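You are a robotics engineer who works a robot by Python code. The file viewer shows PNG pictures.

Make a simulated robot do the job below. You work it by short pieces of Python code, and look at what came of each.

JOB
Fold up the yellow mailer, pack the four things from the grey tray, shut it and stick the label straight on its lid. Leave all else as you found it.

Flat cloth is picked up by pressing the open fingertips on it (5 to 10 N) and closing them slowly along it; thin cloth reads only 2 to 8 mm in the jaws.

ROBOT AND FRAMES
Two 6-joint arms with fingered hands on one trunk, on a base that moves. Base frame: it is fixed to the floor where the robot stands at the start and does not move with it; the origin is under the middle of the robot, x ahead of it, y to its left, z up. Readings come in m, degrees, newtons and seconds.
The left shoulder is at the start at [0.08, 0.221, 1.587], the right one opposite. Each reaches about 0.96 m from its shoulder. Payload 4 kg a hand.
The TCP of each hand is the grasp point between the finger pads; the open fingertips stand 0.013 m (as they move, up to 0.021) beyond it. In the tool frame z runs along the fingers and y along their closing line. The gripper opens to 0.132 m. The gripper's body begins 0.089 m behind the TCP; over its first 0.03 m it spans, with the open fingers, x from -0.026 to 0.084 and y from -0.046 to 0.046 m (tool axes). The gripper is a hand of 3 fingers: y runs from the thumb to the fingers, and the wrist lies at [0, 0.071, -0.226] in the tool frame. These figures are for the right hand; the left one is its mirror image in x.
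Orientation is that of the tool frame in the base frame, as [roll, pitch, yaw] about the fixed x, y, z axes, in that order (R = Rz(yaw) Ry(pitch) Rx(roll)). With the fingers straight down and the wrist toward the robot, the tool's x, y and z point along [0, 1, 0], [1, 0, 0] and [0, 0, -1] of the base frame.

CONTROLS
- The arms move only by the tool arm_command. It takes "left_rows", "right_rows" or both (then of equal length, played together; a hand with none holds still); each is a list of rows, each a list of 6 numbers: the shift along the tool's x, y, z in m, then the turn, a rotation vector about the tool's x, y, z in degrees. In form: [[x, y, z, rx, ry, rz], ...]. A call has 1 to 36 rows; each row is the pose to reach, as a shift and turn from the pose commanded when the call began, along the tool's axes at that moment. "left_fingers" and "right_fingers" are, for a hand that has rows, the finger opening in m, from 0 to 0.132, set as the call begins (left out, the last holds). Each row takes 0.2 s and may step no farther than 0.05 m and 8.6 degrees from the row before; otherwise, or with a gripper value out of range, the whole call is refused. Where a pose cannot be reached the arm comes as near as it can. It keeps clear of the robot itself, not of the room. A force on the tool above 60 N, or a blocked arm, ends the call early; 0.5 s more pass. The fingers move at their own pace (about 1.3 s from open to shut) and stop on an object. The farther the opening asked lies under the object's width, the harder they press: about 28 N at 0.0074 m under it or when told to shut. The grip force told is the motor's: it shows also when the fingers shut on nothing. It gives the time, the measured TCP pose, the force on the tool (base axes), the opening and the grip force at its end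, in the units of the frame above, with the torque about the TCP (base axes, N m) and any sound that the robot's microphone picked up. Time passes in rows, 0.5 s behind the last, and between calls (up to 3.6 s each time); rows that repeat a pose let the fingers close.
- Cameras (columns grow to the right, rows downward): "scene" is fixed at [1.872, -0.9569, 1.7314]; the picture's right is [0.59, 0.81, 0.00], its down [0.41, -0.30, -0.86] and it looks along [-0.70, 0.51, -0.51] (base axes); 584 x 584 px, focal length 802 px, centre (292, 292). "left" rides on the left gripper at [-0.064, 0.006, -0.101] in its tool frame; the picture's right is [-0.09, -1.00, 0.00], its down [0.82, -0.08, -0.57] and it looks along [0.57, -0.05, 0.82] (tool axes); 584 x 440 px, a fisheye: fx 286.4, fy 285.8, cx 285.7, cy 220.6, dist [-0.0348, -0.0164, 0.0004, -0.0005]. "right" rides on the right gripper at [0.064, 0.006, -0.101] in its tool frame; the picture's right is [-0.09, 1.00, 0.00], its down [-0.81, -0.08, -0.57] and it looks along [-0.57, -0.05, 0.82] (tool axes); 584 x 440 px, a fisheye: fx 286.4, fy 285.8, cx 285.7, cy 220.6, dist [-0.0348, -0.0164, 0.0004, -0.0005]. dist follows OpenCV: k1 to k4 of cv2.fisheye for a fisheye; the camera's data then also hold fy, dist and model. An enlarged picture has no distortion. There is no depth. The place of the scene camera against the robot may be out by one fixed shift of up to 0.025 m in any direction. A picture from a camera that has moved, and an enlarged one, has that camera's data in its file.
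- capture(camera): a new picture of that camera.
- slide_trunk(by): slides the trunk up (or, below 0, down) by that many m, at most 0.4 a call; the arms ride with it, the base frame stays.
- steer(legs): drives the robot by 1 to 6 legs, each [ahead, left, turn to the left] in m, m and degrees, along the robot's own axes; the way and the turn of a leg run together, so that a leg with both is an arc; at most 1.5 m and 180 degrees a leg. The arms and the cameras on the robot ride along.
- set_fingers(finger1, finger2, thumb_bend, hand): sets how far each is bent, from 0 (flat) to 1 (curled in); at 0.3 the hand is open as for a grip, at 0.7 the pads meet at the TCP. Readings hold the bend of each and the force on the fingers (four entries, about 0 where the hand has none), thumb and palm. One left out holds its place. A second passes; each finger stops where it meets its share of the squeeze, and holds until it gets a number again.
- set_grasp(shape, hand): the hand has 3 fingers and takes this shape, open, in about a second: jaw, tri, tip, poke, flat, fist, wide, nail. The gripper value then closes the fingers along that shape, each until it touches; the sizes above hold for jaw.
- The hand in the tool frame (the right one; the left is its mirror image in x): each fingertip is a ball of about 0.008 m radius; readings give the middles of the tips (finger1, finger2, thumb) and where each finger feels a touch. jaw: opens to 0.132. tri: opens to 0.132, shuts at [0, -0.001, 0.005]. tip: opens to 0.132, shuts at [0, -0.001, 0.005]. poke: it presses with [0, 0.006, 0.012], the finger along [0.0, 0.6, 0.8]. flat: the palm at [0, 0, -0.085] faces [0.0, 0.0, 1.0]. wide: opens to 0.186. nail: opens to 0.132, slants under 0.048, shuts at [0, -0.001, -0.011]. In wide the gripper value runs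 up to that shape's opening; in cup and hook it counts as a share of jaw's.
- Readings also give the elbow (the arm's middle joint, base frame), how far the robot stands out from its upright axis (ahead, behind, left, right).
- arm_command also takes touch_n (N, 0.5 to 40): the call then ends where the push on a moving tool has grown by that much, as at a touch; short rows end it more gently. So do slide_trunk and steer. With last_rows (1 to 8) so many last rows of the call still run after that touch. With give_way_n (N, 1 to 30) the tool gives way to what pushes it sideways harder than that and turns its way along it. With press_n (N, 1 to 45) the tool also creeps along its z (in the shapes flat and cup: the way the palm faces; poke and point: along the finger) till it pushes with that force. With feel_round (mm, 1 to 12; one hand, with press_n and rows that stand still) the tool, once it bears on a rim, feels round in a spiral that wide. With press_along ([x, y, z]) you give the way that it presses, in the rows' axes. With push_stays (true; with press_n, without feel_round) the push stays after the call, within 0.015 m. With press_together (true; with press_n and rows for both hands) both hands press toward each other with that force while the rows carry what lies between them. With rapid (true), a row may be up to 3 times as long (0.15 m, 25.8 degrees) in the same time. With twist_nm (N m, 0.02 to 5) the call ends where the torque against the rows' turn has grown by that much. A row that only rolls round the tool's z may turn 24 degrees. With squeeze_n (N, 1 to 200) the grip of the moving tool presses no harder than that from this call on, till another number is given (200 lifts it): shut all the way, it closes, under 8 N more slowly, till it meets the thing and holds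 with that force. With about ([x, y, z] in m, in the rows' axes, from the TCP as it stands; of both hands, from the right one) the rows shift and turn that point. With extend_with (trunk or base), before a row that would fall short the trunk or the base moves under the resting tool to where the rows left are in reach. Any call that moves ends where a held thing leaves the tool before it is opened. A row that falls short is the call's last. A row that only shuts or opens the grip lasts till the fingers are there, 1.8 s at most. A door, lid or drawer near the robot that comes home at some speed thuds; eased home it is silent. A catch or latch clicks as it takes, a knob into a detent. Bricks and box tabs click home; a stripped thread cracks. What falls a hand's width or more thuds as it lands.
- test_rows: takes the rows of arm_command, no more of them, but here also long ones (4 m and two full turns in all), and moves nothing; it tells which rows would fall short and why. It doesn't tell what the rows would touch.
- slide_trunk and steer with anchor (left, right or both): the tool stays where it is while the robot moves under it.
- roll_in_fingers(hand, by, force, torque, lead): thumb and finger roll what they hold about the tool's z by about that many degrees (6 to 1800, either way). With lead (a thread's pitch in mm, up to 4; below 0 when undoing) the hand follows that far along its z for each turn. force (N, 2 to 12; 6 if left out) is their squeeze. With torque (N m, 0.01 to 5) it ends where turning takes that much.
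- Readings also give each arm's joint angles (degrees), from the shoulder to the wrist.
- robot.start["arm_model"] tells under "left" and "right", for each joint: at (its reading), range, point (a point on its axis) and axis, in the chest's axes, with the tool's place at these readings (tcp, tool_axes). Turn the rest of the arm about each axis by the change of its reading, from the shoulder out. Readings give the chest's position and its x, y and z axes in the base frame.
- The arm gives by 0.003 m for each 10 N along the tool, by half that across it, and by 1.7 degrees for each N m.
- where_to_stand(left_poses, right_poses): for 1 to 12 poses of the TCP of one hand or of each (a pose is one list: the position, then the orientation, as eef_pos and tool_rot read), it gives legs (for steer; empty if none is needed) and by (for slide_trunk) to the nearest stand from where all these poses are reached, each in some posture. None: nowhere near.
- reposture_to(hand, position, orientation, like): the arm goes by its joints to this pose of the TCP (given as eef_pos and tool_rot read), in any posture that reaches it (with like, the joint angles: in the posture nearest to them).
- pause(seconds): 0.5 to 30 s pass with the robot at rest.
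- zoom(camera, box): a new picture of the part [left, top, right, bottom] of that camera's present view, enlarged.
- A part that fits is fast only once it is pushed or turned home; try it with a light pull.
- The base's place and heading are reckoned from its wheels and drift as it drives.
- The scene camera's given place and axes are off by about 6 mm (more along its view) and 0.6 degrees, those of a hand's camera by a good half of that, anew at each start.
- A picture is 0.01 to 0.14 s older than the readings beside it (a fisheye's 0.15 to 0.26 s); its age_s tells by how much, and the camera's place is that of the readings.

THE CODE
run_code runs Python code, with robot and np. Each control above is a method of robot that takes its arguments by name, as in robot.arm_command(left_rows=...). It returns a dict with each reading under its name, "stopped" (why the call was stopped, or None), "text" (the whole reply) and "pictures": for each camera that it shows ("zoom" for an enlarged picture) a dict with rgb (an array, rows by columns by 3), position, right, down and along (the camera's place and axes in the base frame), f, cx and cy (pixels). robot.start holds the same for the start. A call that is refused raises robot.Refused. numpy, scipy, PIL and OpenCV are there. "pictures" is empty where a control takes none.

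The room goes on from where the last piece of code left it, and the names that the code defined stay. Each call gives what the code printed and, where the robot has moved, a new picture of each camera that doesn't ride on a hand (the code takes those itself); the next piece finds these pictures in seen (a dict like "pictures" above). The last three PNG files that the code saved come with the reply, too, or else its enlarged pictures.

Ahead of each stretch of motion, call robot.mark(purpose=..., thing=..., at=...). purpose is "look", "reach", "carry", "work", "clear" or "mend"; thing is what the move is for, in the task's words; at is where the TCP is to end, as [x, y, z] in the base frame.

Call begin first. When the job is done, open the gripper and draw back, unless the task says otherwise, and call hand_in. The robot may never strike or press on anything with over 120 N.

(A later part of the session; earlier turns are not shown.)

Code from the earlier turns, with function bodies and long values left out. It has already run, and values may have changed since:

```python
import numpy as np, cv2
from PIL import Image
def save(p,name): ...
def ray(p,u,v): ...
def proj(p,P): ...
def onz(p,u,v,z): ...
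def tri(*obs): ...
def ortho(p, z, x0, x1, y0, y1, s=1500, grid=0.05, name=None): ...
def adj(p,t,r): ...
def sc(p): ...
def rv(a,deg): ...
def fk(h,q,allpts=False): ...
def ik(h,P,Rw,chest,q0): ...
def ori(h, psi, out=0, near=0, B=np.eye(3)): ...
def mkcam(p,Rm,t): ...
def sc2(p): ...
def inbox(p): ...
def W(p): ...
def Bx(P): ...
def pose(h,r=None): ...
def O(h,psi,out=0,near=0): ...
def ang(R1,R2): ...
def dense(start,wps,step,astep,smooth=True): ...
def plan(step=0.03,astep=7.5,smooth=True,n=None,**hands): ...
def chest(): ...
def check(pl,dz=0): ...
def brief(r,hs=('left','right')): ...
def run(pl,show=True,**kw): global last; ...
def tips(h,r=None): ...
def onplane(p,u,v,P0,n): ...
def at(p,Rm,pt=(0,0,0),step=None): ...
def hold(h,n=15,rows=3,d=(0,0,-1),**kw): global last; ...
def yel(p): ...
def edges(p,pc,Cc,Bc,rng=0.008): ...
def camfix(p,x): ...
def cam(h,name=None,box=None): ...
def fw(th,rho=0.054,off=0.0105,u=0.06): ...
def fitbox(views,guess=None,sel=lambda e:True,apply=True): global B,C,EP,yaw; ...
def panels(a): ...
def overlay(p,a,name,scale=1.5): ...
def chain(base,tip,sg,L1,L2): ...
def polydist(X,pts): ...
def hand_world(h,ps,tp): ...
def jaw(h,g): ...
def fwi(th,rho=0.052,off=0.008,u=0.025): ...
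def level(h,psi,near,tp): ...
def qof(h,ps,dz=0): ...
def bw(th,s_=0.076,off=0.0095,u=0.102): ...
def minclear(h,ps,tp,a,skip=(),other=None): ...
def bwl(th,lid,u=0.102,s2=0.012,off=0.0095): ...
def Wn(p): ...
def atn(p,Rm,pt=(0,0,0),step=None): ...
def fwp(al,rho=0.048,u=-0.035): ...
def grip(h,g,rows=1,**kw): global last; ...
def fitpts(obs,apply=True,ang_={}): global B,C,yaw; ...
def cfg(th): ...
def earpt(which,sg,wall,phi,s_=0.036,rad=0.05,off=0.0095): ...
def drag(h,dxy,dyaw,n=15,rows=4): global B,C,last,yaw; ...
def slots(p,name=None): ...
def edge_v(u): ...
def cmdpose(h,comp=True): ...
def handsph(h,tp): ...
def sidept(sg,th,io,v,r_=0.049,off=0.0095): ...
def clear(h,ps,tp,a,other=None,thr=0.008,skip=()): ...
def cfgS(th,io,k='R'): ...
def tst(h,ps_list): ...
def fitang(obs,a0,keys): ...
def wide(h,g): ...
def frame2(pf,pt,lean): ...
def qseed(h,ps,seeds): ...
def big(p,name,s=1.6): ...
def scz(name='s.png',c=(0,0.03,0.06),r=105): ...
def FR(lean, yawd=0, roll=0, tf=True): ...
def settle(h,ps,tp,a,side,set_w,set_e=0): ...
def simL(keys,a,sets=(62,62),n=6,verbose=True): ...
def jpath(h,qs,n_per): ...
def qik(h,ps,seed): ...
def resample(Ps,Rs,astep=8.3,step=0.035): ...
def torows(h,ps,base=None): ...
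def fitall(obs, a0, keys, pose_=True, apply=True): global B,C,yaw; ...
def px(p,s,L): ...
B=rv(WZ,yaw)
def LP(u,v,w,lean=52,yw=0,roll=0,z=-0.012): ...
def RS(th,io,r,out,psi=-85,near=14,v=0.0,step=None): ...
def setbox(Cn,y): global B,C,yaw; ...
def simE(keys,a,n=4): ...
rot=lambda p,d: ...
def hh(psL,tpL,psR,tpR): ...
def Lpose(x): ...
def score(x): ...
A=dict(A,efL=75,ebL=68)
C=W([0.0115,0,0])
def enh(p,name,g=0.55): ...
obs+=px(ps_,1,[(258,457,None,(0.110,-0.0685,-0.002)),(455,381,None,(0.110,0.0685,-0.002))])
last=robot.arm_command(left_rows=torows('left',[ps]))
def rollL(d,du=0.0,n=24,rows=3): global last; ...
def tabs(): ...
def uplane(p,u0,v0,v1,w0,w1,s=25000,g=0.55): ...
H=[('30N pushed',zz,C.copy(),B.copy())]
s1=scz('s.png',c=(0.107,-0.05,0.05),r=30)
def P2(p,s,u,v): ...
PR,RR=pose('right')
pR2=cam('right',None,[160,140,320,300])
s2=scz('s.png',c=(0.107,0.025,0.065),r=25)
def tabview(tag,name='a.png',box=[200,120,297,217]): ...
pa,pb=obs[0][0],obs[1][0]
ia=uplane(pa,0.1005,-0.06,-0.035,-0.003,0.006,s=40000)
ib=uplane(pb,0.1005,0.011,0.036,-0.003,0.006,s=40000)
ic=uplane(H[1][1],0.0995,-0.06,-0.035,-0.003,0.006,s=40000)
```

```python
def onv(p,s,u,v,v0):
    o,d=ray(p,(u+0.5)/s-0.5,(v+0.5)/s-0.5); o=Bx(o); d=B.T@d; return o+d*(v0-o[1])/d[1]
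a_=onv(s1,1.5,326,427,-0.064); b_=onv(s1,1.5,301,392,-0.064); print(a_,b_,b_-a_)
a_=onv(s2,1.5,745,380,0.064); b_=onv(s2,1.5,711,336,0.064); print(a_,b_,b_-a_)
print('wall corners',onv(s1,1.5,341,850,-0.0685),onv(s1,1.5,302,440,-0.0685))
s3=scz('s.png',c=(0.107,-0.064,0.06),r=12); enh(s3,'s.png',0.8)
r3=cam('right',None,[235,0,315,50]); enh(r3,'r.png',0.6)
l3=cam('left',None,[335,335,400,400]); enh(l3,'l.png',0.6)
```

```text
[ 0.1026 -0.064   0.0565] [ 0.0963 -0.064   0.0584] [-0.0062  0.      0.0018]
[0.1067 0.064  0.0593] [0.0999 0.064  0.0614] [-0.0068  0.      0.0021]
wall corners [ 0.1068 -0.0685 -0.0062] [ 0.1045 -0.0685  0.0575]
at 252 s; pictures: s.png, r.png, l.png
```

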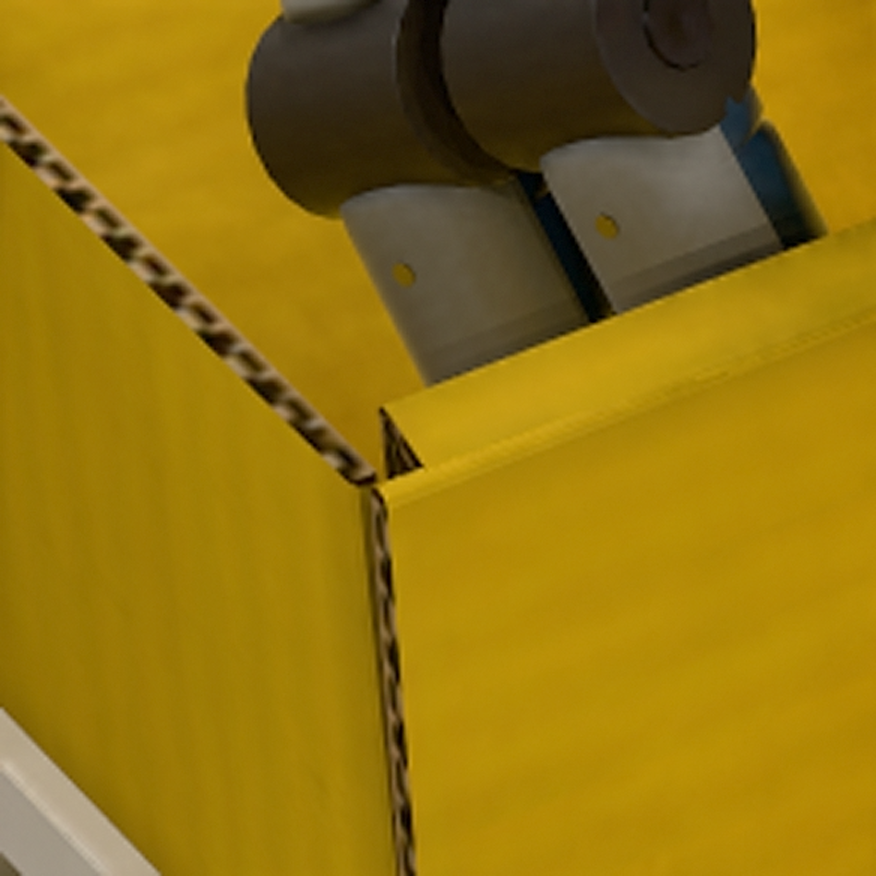

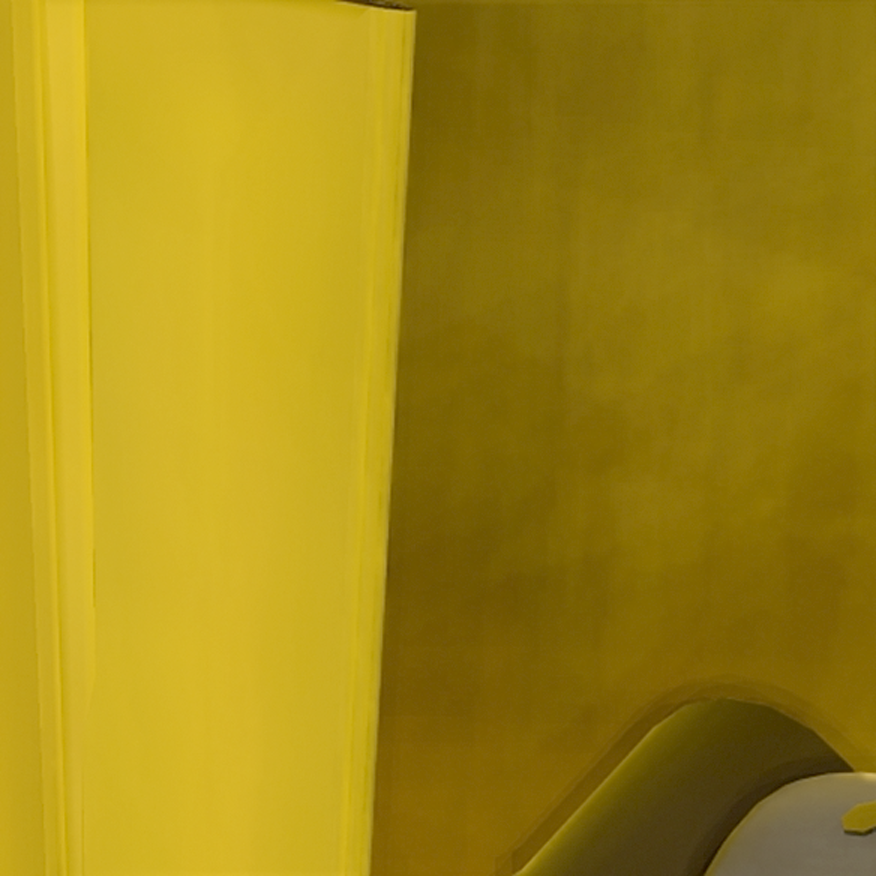

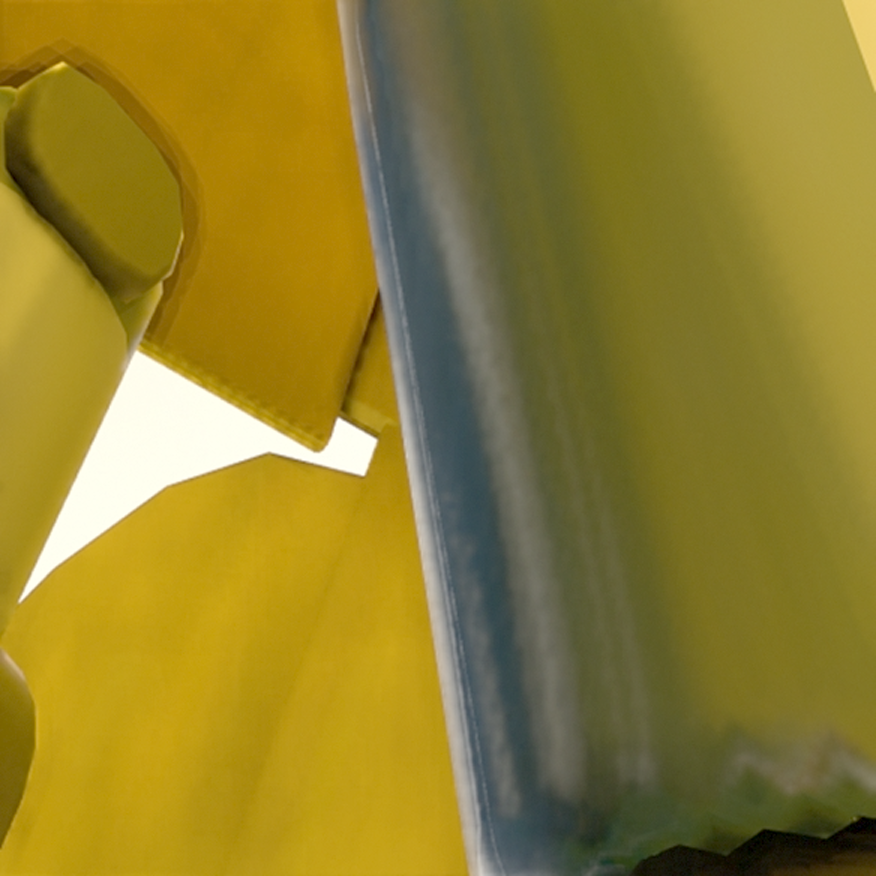

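```python
Pt=PR+RR@np.array([0.003,-0.0093,-0.0081])
print(Bx(Pt),(proj(pR2,Pt)+0.5)*1.5)
for (u,v,w) in [(563,415,0.0645),(461,465,0.063),(590,100,0.0645),(461,100,0.063)]:
    print(Bx(onz(pR2,(u+0.5)/1.5-0.5,(v+0.5)/1.5-0.5,C[2]+w)))
im=(255*(pR2['rgb']/255.)**0.6).astype(np.uint8); im=cv2.resize(im,None,fx=1.5,fy=1.5,interpolation=cv2.INTER_CUBIC)
for q,c in [(Pt,(255,0,0))]+[(PR+RR@np.array(t),(0,255,0)) for t in [[0.012, -0.0024, -0.0007], [-0.0118, 0.001, 0.0023], [-0.0003, 0.0066, -0.0024]]]:
    uv=(proj(pR2,q)+0.5)*1.5; cv2.circle(im,(int(uv[0]),int(uv[1])),5,c,-1)
Image.fromarray(im).save('r.png')
```

```text
[0.1042 0.0223 0.0648] [549.9433 412.4837]
[0.1027 0.0236 0.0645]
[0.1115 0.0289 0.063 ]
[ 0.1024 -0.0099  0.0645]
[ 0.1111 -0.0105  0.063 ]
at 252 s; pictures: r.png
```

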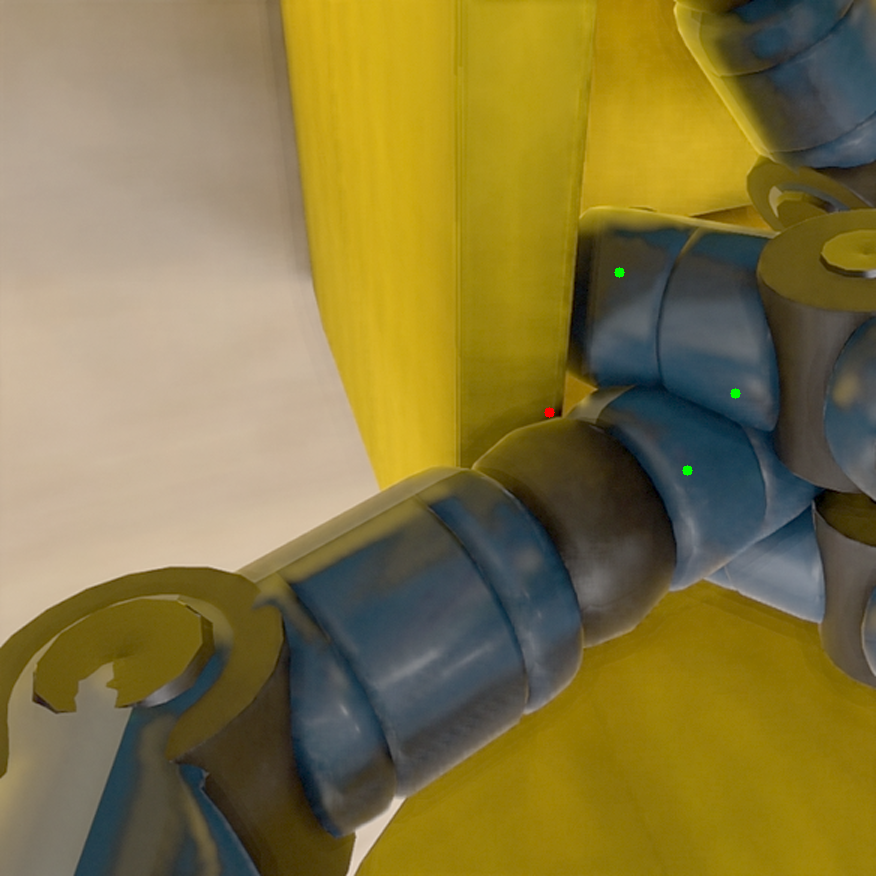

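```python
s1b=scz(None,c=(0.107,-0.05,0.05),r=30); s2b=scz(None,c=(0.107,0.025,0.065),r=25)
def ana(a,b):
    g=lambda p:cv2.cvtColor(p['rgb'],cv2.COLOR_RGB2GRAY)
    return np.dstack([g(a),g(b),g(b)])
Image.fromarray(np.hstack([ana(s1,s1b),ana(s2,s2b)])).save('a.png')
pL=cam('left'); enh(pL,'l.png',0.6)
zf=cam('left',None,[130,130,260,260]); enh(zf,'b.png',0.5)
```

```text
at 258 s; pictures: a.png, l.png, b.png
```

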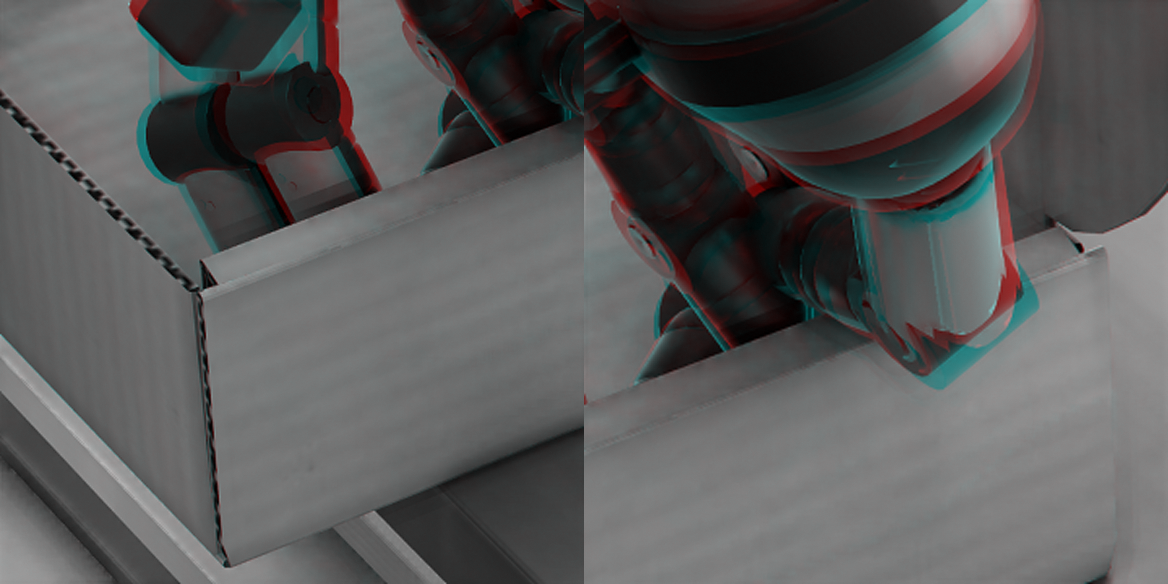

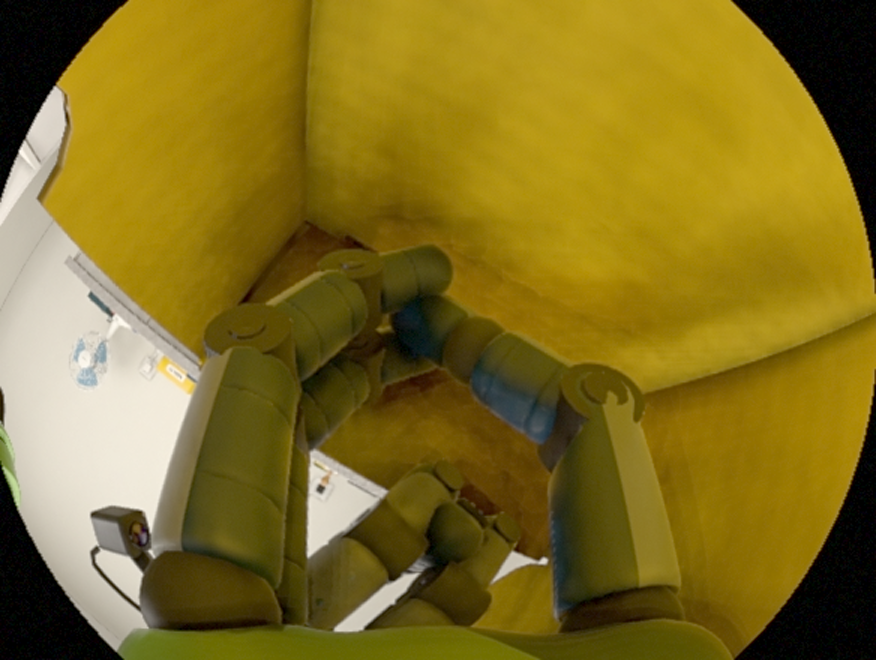

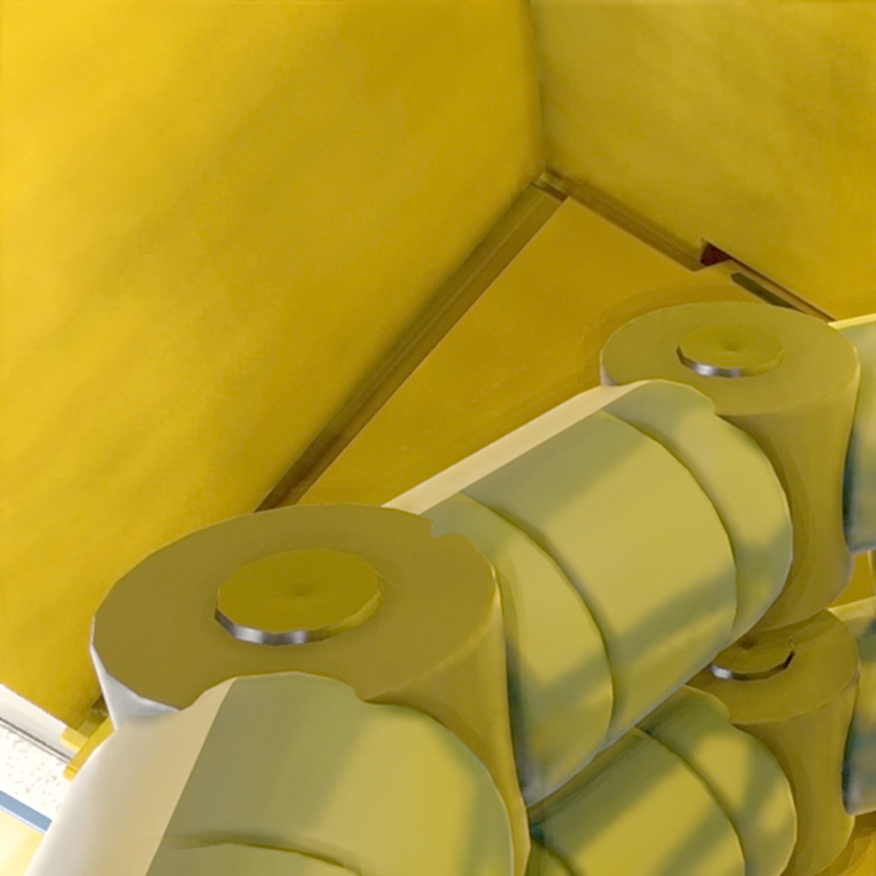

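```python
q=proj(pL,W([0.104,-0.064,0.062])); print(q)
zf=cam('left',None,[int(q[0])-25,int(q[1])-25,int(q[0])+25,int(q[1])+25]); enh(zf,'a.png',0.5)
q=proj(pL,W([0.104,0.064,0.062])); print(q)
zg=cam('left',None,[int(q[0])-22,int(q[1])-22,int(q[0])+22,int(q[1])+22]); enh(zg,'b.png',0.5)
s4=scz(None,c=(0.105,0.064,0.06),r=9); enh(s4,'s.png',0.6)
```

```text
[137.875  240.4582]
[361.8226 366.9335]
at 263 s; pictures: a.png, b.png, s.png
```

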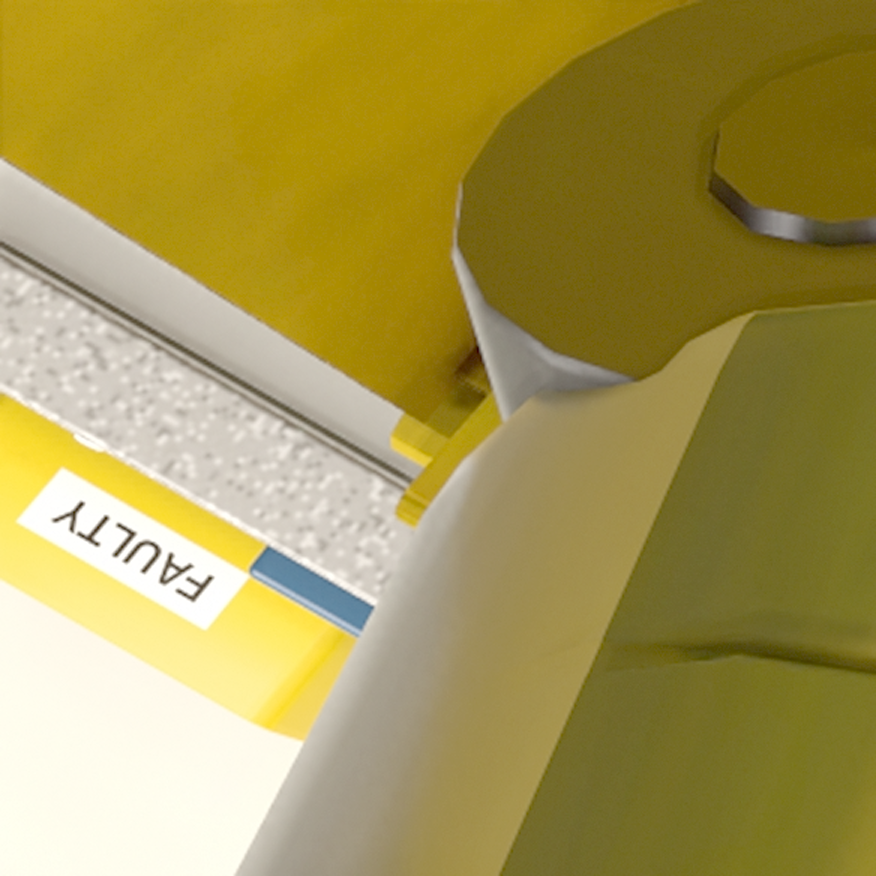

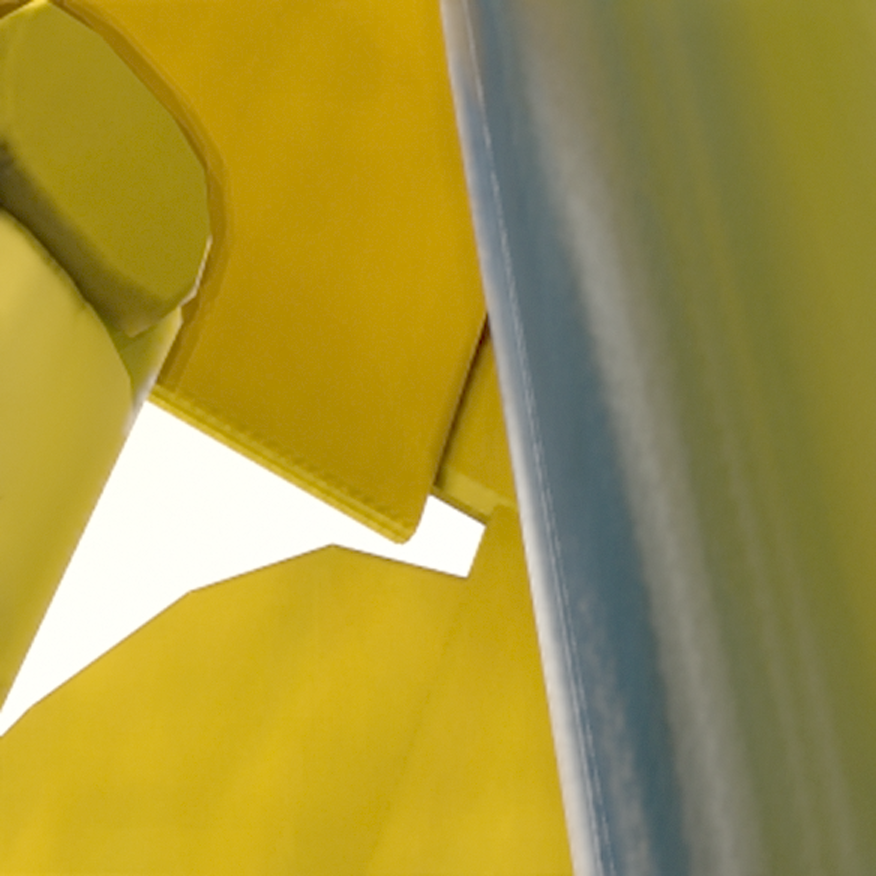

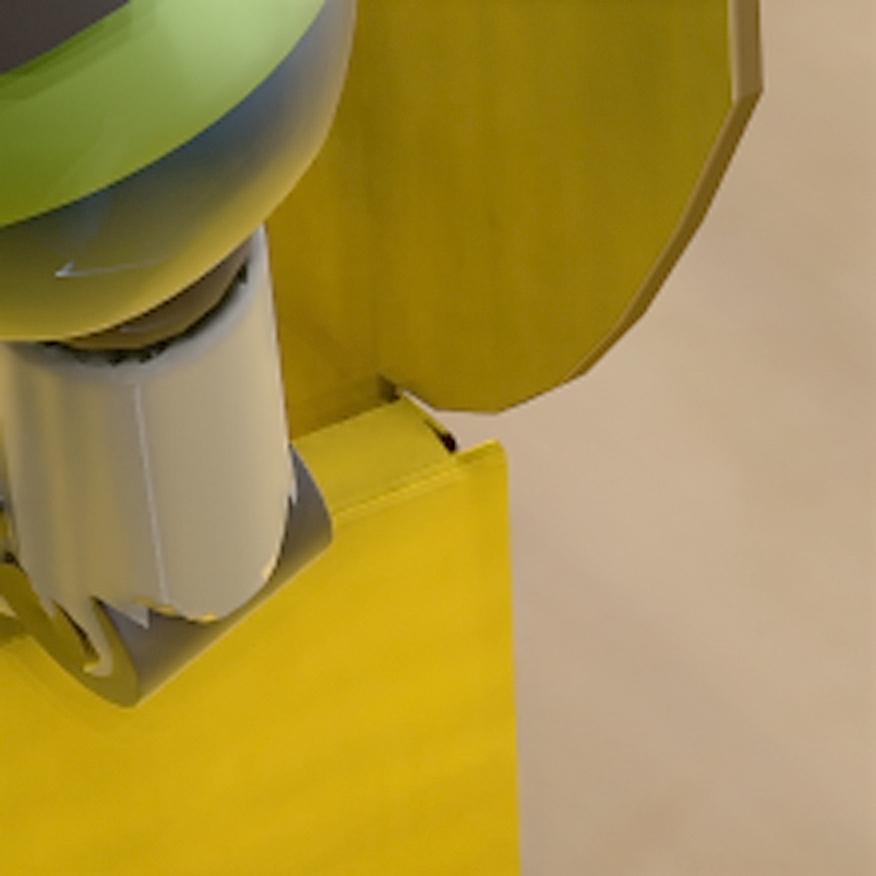

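```python
hold('right',45,8)
brief(last); tabview('45N')
def snd(r): return [l for l in r['text'].split('\n') if any(s in l.lower() for s in ('sound','click','heard','micro'))]
print(snd(last))
for k in range(3):
    if snd(last): break
    rollL(-2.5,-0.0002,n=24,rows=2); print(snd(last))
    tabview('back%d'%k)
```

```text
right tcp [0.0936 0.0243 0.0594] F [ 8.8138 -0.0872 42.4   ] w 0.0003 ff [0.1, 0.0, 0.0, 0.1, 41.7, 0.1]
t 267.2 stopped None ["right joints allow a turn about the tool's z of: [260.0, -70.0]"]
[[0.0968 0.0138 0.0543]
 [0.0939 0.0359 0.0613]
 [0.0849 0.0197 0.0693]]
left tcp [ 0.0854 -0.0122  0.0164] F [-6.3118  0.1044 23.6   ] w 0.0 ff [31.5, 23.1, 0.1, 0.0, 0.0, 0.0]
right tcp [0.0936 0.0243 0.0594] F [ 8.8138 -0.0872 42.4   ] w 0.0003 ff [0.1, 0.0, 0.0, 0.1, 41.7, 0.1]
t 267.2 stopped None ["right joints allow a turn about the tool's z of: [260.0, -70.0]"]
[]
left tcp [ 0.0852 -0.0125  0.0164] F [-3.5008 -0.0641 23.8   ] w 0.0 ff [35.7, 0.0, 0.0, 0.0, 0.0, 0.0]
right tcp [0.0937 0.0244 0.0593] F [ 9.975   0.7682 42.9   ] w 0.0003 ff [0.0, 0.0, 0.0, 0.0, 41.2, 0.0]
t 268.1 stopped None ["left joints allow a turn about the tool's z of: [30.0, -110.0]"]
[[ 0.0778 -0.0197  0.0087]
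 [ 0.0957 -0.008   0.0214]
 [ 0.0846 -0.0153  0.0181]] [[-0.0125, 0.0013, 0.0082], None, None]
hh (7, 'f2p', 'f1p')
[]
left tcp [ 0.0844 -0.0125  0.0166] F [-4.3577 -1.0053 23.9   ] w 0.0 ff [34.6, 0.0, 0.1, 0.1, 0.0, 0.0]
right tcp [0.0937 0.0244 0.0593] F [10.0031  0.1688 41.8   ] w 0.0003 ff [0.1, 0.0, 0.0, 0.0, 40.9, 0.0]
t 269.1 stopped None ["left joints allow a turn about the tool's z of: [20.0, -110.0]"]
[[ 0.0774 -0.0197  0.0086]
 [ 0.094  -0.0095  0.023 ]
 [ 0.0837 -0.0153  0.0182]] [[-0.0129, 0.0005, 0.0088], None, None]
hh (11, 'f2p', 'f1p')
[]
left tcp [ 0.0835 -0.0117  0.0166] F [-4.3155 -1.9043 22.8   ] w 0.0 ff [33.0, 0.0, 0.0, 0.1, 0.0, 0.0]
right tcp [0.0939 0.0244 0.0592] F [ 8.1005  0.1797 44.    ] w 0.0003 ff [0.0, 0.0, 0.0, 0.1, 42.3, 0.0]
t 270.1 stopped None ["left joints allow a turn about the tool's z of: [20.0, -120.0]"]
[[ 0.0768 -0.0188  0.0083]
 [ 0.094  -0.0082  0.0215]
 [ 0.0828 -0.0144  0.0182]] [[-0.0122, 0.0019, 0.0077], None, None]
hh (12, 'f2p', 'f1d')
[]
at 270 s; pictures: scene, a.png
```

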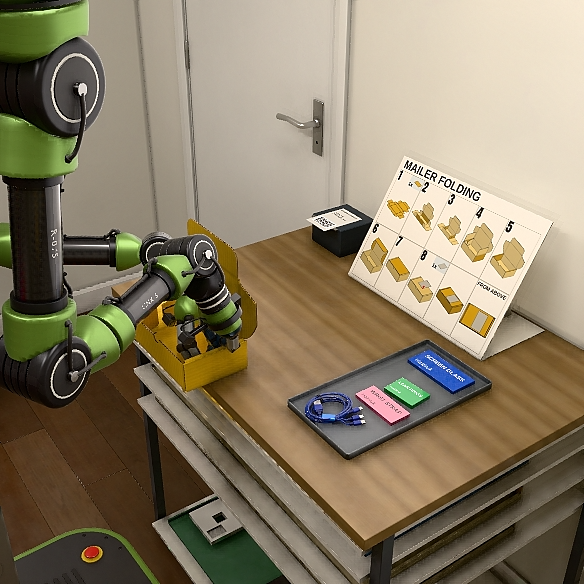

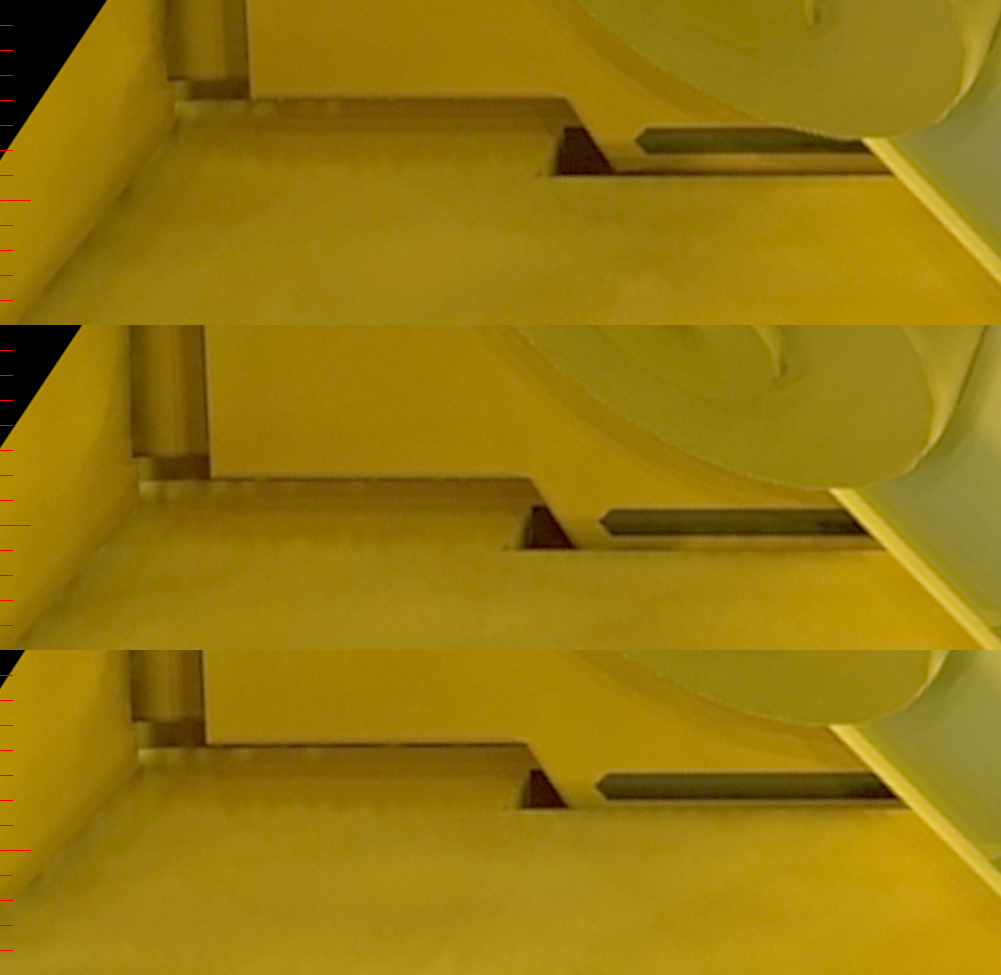

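```python
s1c=scz(None,c=(0.107,-0.05,0.05),r=30); s2c=scz(None,c=(0.107,0.025,0.065),r=25)
Image.fromarray(np.hstack([ana(s1b,s1c),ana(s2b,s2c)])).save('a.png')
zb=cam('left',None,[300,175,400,275]); zc=cam('left',None,[260,150,360,250])
im=np.vstack([uplane(zb,0.1005,0.0,0.05,-0.005,0.008,s=20000),uplane(zc,0.1005,-0.03,0.02,-0.005,0.008,s=20000)]); Image.fromarray(im).save('b.png')
s5=scz('s.png',c=(0.0,0.0,0.1),r=110)
```

```text
at 270 s; pictures: a.png, b.png, s.png
```

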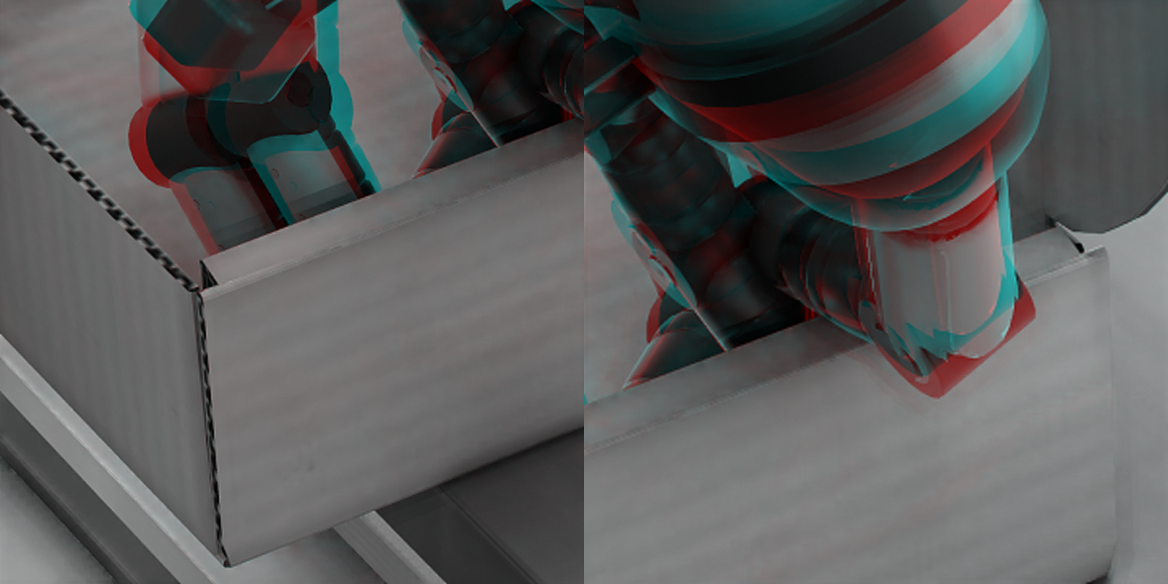

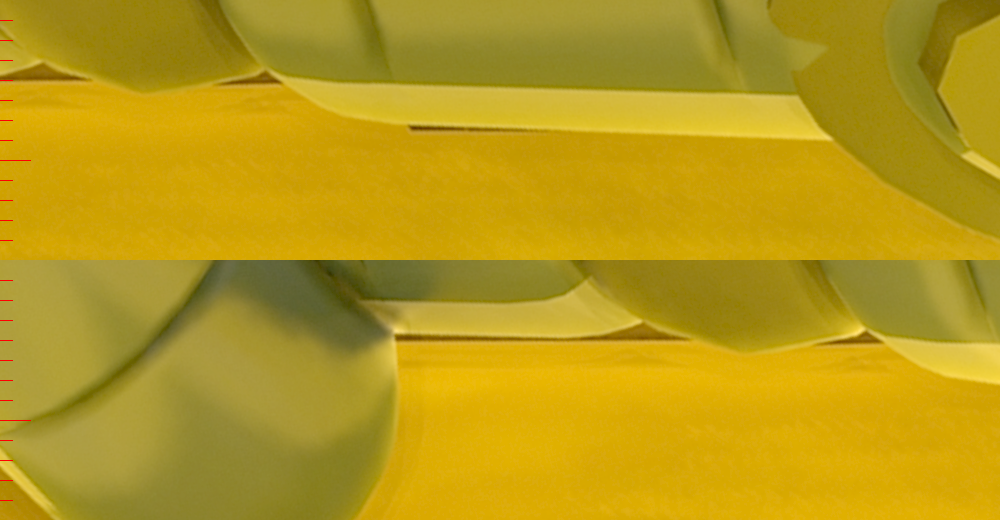

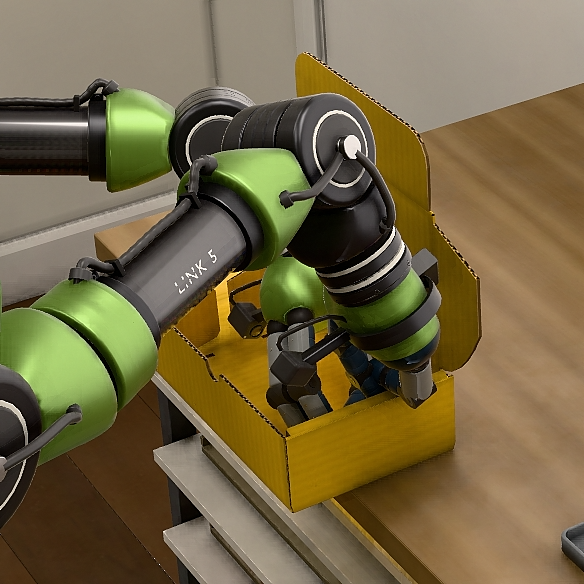

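```python
hold('right',2,3)
PR,RR=pose('right'); tpR=last['right_fingertips']
A2=dict(A,b=91.3,l=0)
for dv in (0,0.012,0.018,0.022,0.026):
    ps=(PR+B@np.array([-0.001,dv,0.003]),RR)
    print(dv,clear('right',ps,tpR,A2,thr=0.012),hh(pose('left'),last['left_fingertips'],ps,tpR))
s6=scz(None,c=(0.1,0.07,0.14),r=60); overlay(s6,A2,'s.png',1.5)
```

```text
right tcp [0.0899 0.0243 0.062 ] F [-2.313  -1.9105  6.2   ] w 0.0003 ff [0.0, 0.0, 0.0, 0.1, 7.0, 0.0]
t 271.3 stopped None ["right joints allow a turn about the tool's z of: [60.0, -80.0]"]
[[0.0923 0.0139 0.0562]
 [0.0907 0.037  0.0627]
 [0.0832 0.0218 0.0676]]
0 thd/iR:2 thd/oR:3 f1T/iR:4 f2T/iR:6 f1T/ebR:7 f2T/ebR:8 f1T/oR:8 (13, 'f2p', 'f1d')
0.012 thd/iR:2 thd/oR:3 f1T/iR:4 f1T/ebR:5 f2T/iR:6 thd/ebR:7 f2T/l:7 (21, 'f2p', 'f1p')
0.018 f2T/l:1 thd/iR:2 f2T/b:2 thd/oR:3 box/wR:3 f2d/l:3 f1T/iR:4 (24, 'f2p', 'f1p')
0.022 f2T/l:-3 f2T/b:-2 f2d/l:-1 box/wR:1 f2T/wR:2 thd/iR:2 thd/oR:3 (27, 'f2p', 'f1p')
0.026 f2T/l:-7 f2d/l:-5 f2T/b:-5 box/wR:-2 f2T/wR:0 thd/iR:2 thd/oR:3 (28, 'box', 'f2p')
at 273 s; pictures: scene, s.png
```

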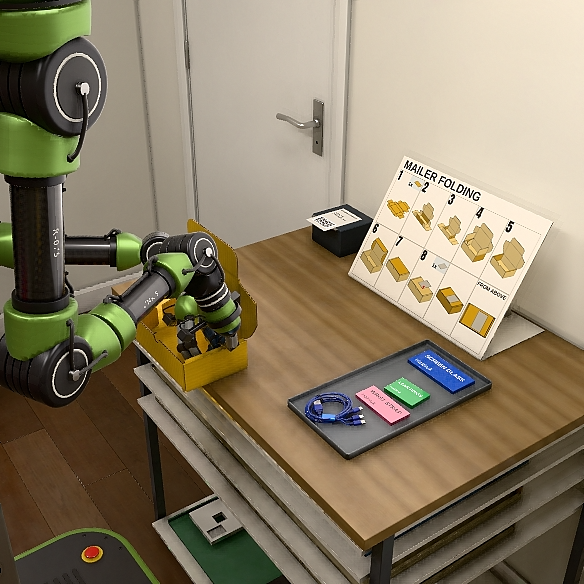

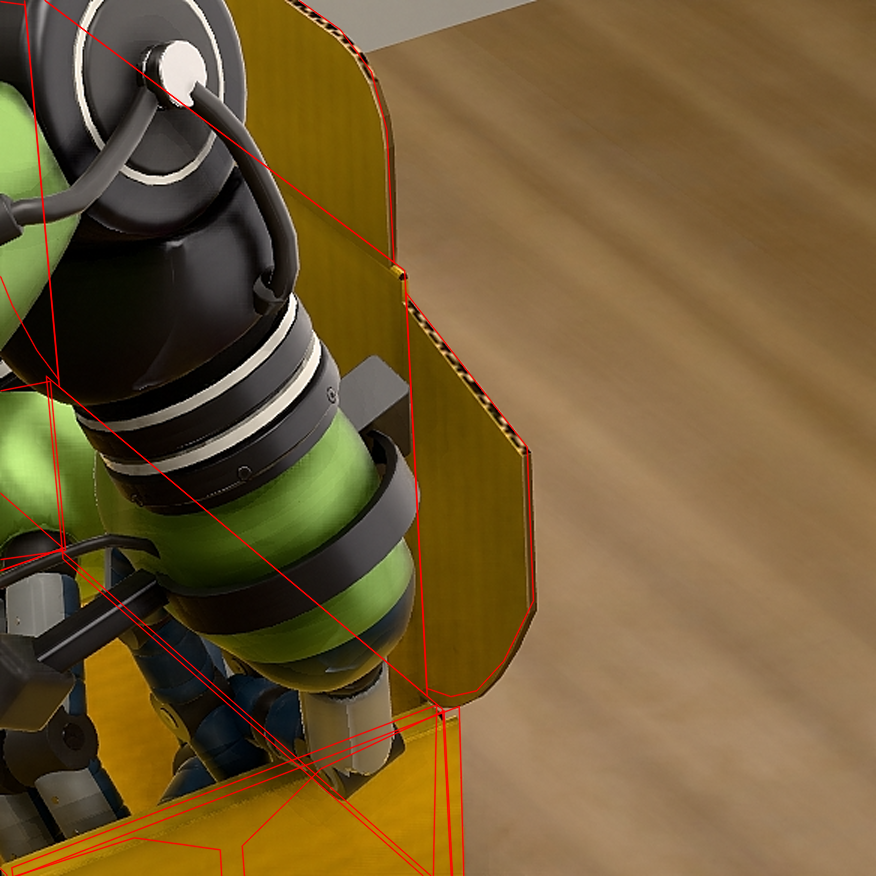

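```python
robot.mark(purpose='mend',thing='yellow mailer, back wall',at=[float(x) for x in PR+B@np.array([-0.001,0.025,0.003])])
P0,R0=pose('right')
ps=[(P0+B@np.array(d),R0) for d in ([-0.001,0.001,0.004],[-0.001,0.015,0.004])]
last=robot.arm_command(right_rows=torows('right',ps,(P0,R0))); brief(last)
ps=[(P0+B@np.array([-0.001,d,0.004]),R0) for d in (0.018,0.021,0.024,0.026)]
last=robot.arm_command(right_rows=torows('right',ps),touch_n=8); brief(last); print(tips('right'),snd(last))
s2d=scz(None,c=(0.107,0.025,0.065),r=25); s1d=scz(None,c=(0.107,-0.05,0.05),r=30)
Image.fromarray(np.hstack([ana(s1c,s1d),ana(s2c,s2d)])).save('b.png')
tabview('nudged')
```

```text
left tcp [ 0.0827 -0.0117  0.0164] F [-4.1782 -2.6987 24.5   ] w 0.0 ff [33.4, 0.1, 0.0, 0.1, 0.1, 0.3]
right tcp [0.0879 0.0409 0.065 ] F [-0.0187  0.3996  1.1   ] w 0.0003 ff [0.1, 0.0, 0.0, 0.1, 0.0, 0.0]
t 274.9 stopped None ["right joints allow a turn about the tool's z of: [60.0, -80.0]"]
left tcp [ 0.0828 -0.0117  0.0164] F [-4.1532 -1.0958 23.7   ] w 0.0 ff [33.7, 0.0, 0.0, 0.1, 0.0, 0.0]
right tcp [0.0908 0.0518 0.0644] F [0.295  0.1139 0.3   ] w 0.0003 ff [0.0, 0.0, 0.0, 0.0, 0.1, 0.1]
t 276.5 stopped None ["right joints allow a turn about the tool's z of: [60.0, -80.0]"]
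[[0.0946 0.0419 0.0585]
 [0.0924 0.0645 0.0648]
 [0.0849 0.0493 0.0693]] []
at 280 s; pictures: scene, b.png, a.png
```

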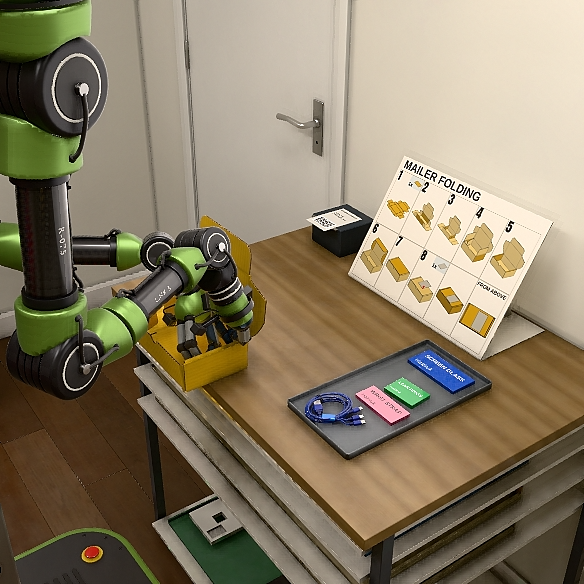

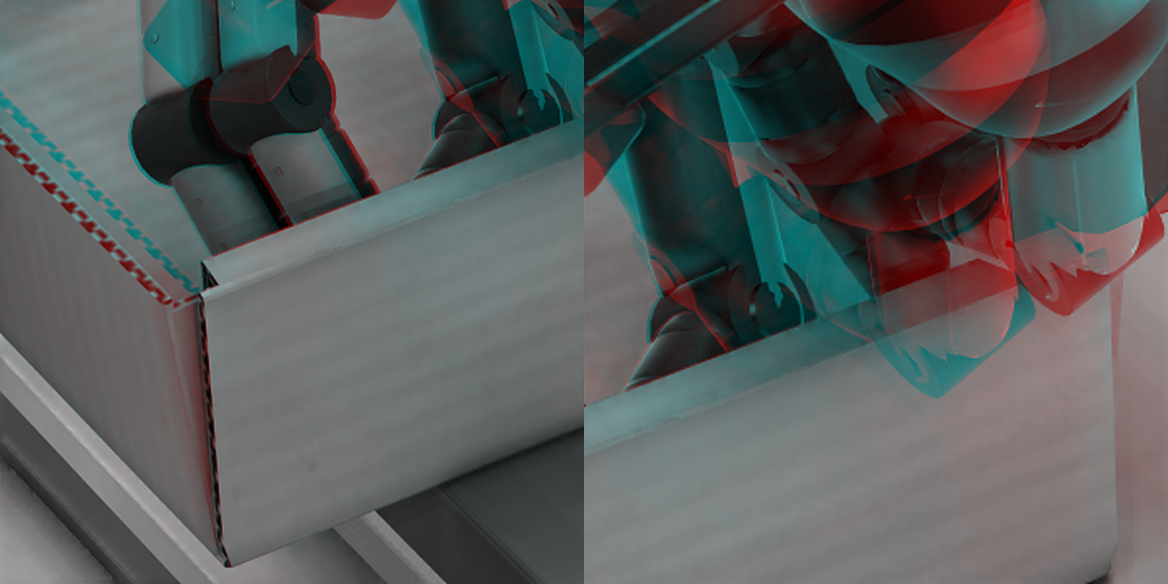

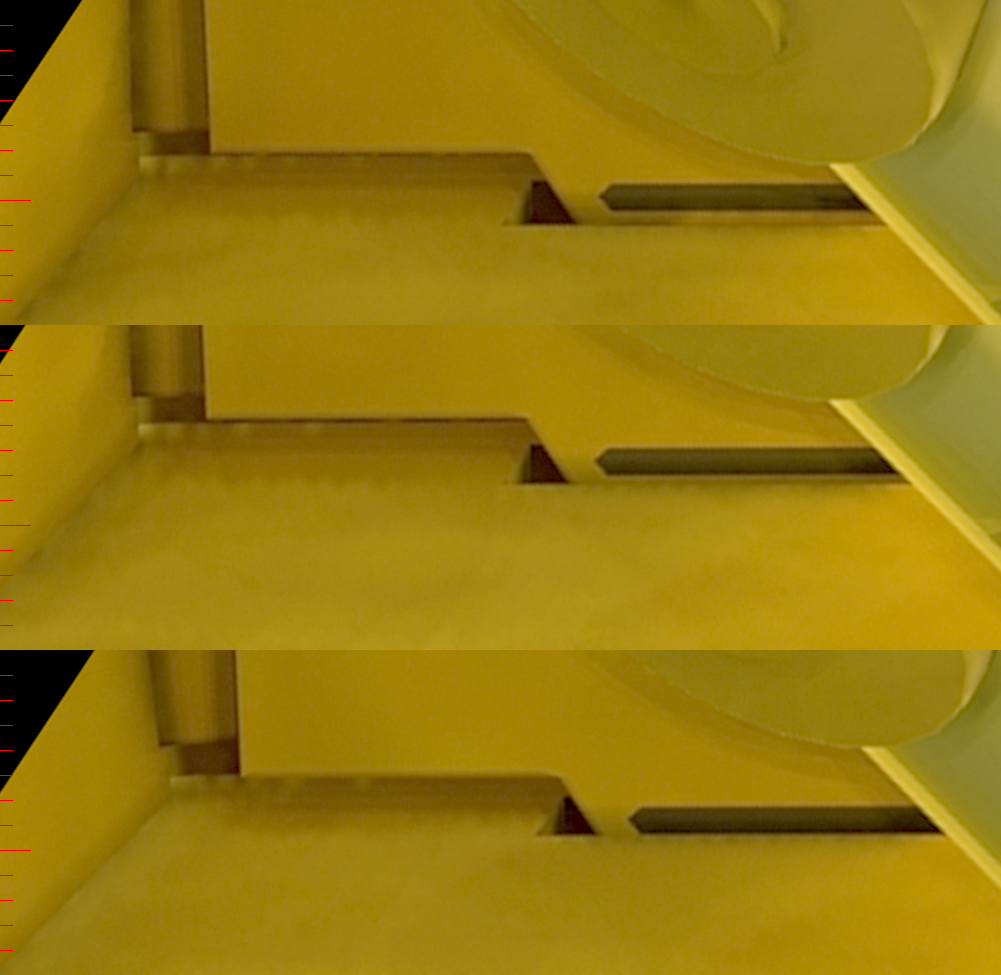

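```python
robot.mark(purpose='work',thing='yellow mailer, right side wall',at=[float(x) for x in W([0.089,0.036,0.061])])
P0,R0=pose('right')
last=robot.arm_command(right_rows=torows('right',[(P0+B@np.array([-0.001,-0.014,0.0]),R0)],(P0,R0))); print(snd(last))
rollL(4,0.0004,n=24,rows=2); print(snd(last))
tabview('pushed2')
hold('right',22,6); print(snd(last))
tabview('pressed2')
s2e=scz(None,c=(0.107,0.025,0.065),r=25); s1e=scz(None,c=(0.107,-0.05,0.05),r=30)
Image.fromarray(np.hstack([ana(s1d,s1e),ana(s2d,s2e)])).save('b.png')
```

```text
[]
left tcp [ 0.085  -0.0106  0.016 ] F [-2.8655 -2.9375 24.5   ] w 0.0 ff [33.7, 0.0, 0.0, 0.0, 0.0, 0.0]
right tcp [0.0901 0.0358 0.0664] F [ 0.5993  0.0281 -0.4   ] w 0.0003 ff [0.0, 0.0, 0.1, 0.0, 0.0, 0.1]
t 282.5 stopped None ["left joints allow a turn about the tool's z of: [20.0, -110.0]"]
[[ 0.0785 -0.0185  0.0089]
 [ 0.0957 -0.0071  0.0202]
 [ 0.0846 -0.013   0.0193]] [[-0.0134, 0.0022, 0.0079], None, None]
hh (17, 'f2p', 'f1p')
[]
right tcp [0.09   0.0381 0.0593] F [ 3.3339 -0.6445 20.8   ] w 0.0003 ff [0.0, 0.1, 0.1, 0.0, 20.0, 0.0]
t 286.0 stopped None ["right joints allow a turn about the tool's z of: [70.0, -70.0]", 'heard: click, click']
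[[0.0928 0.0273 0.0531]
 [0.091  0.05   0.0597]
 [0.0826 0.0342 0.0665]]
['heard: click, click']
at 290 s; pictures: scene, a.png, b.png
```

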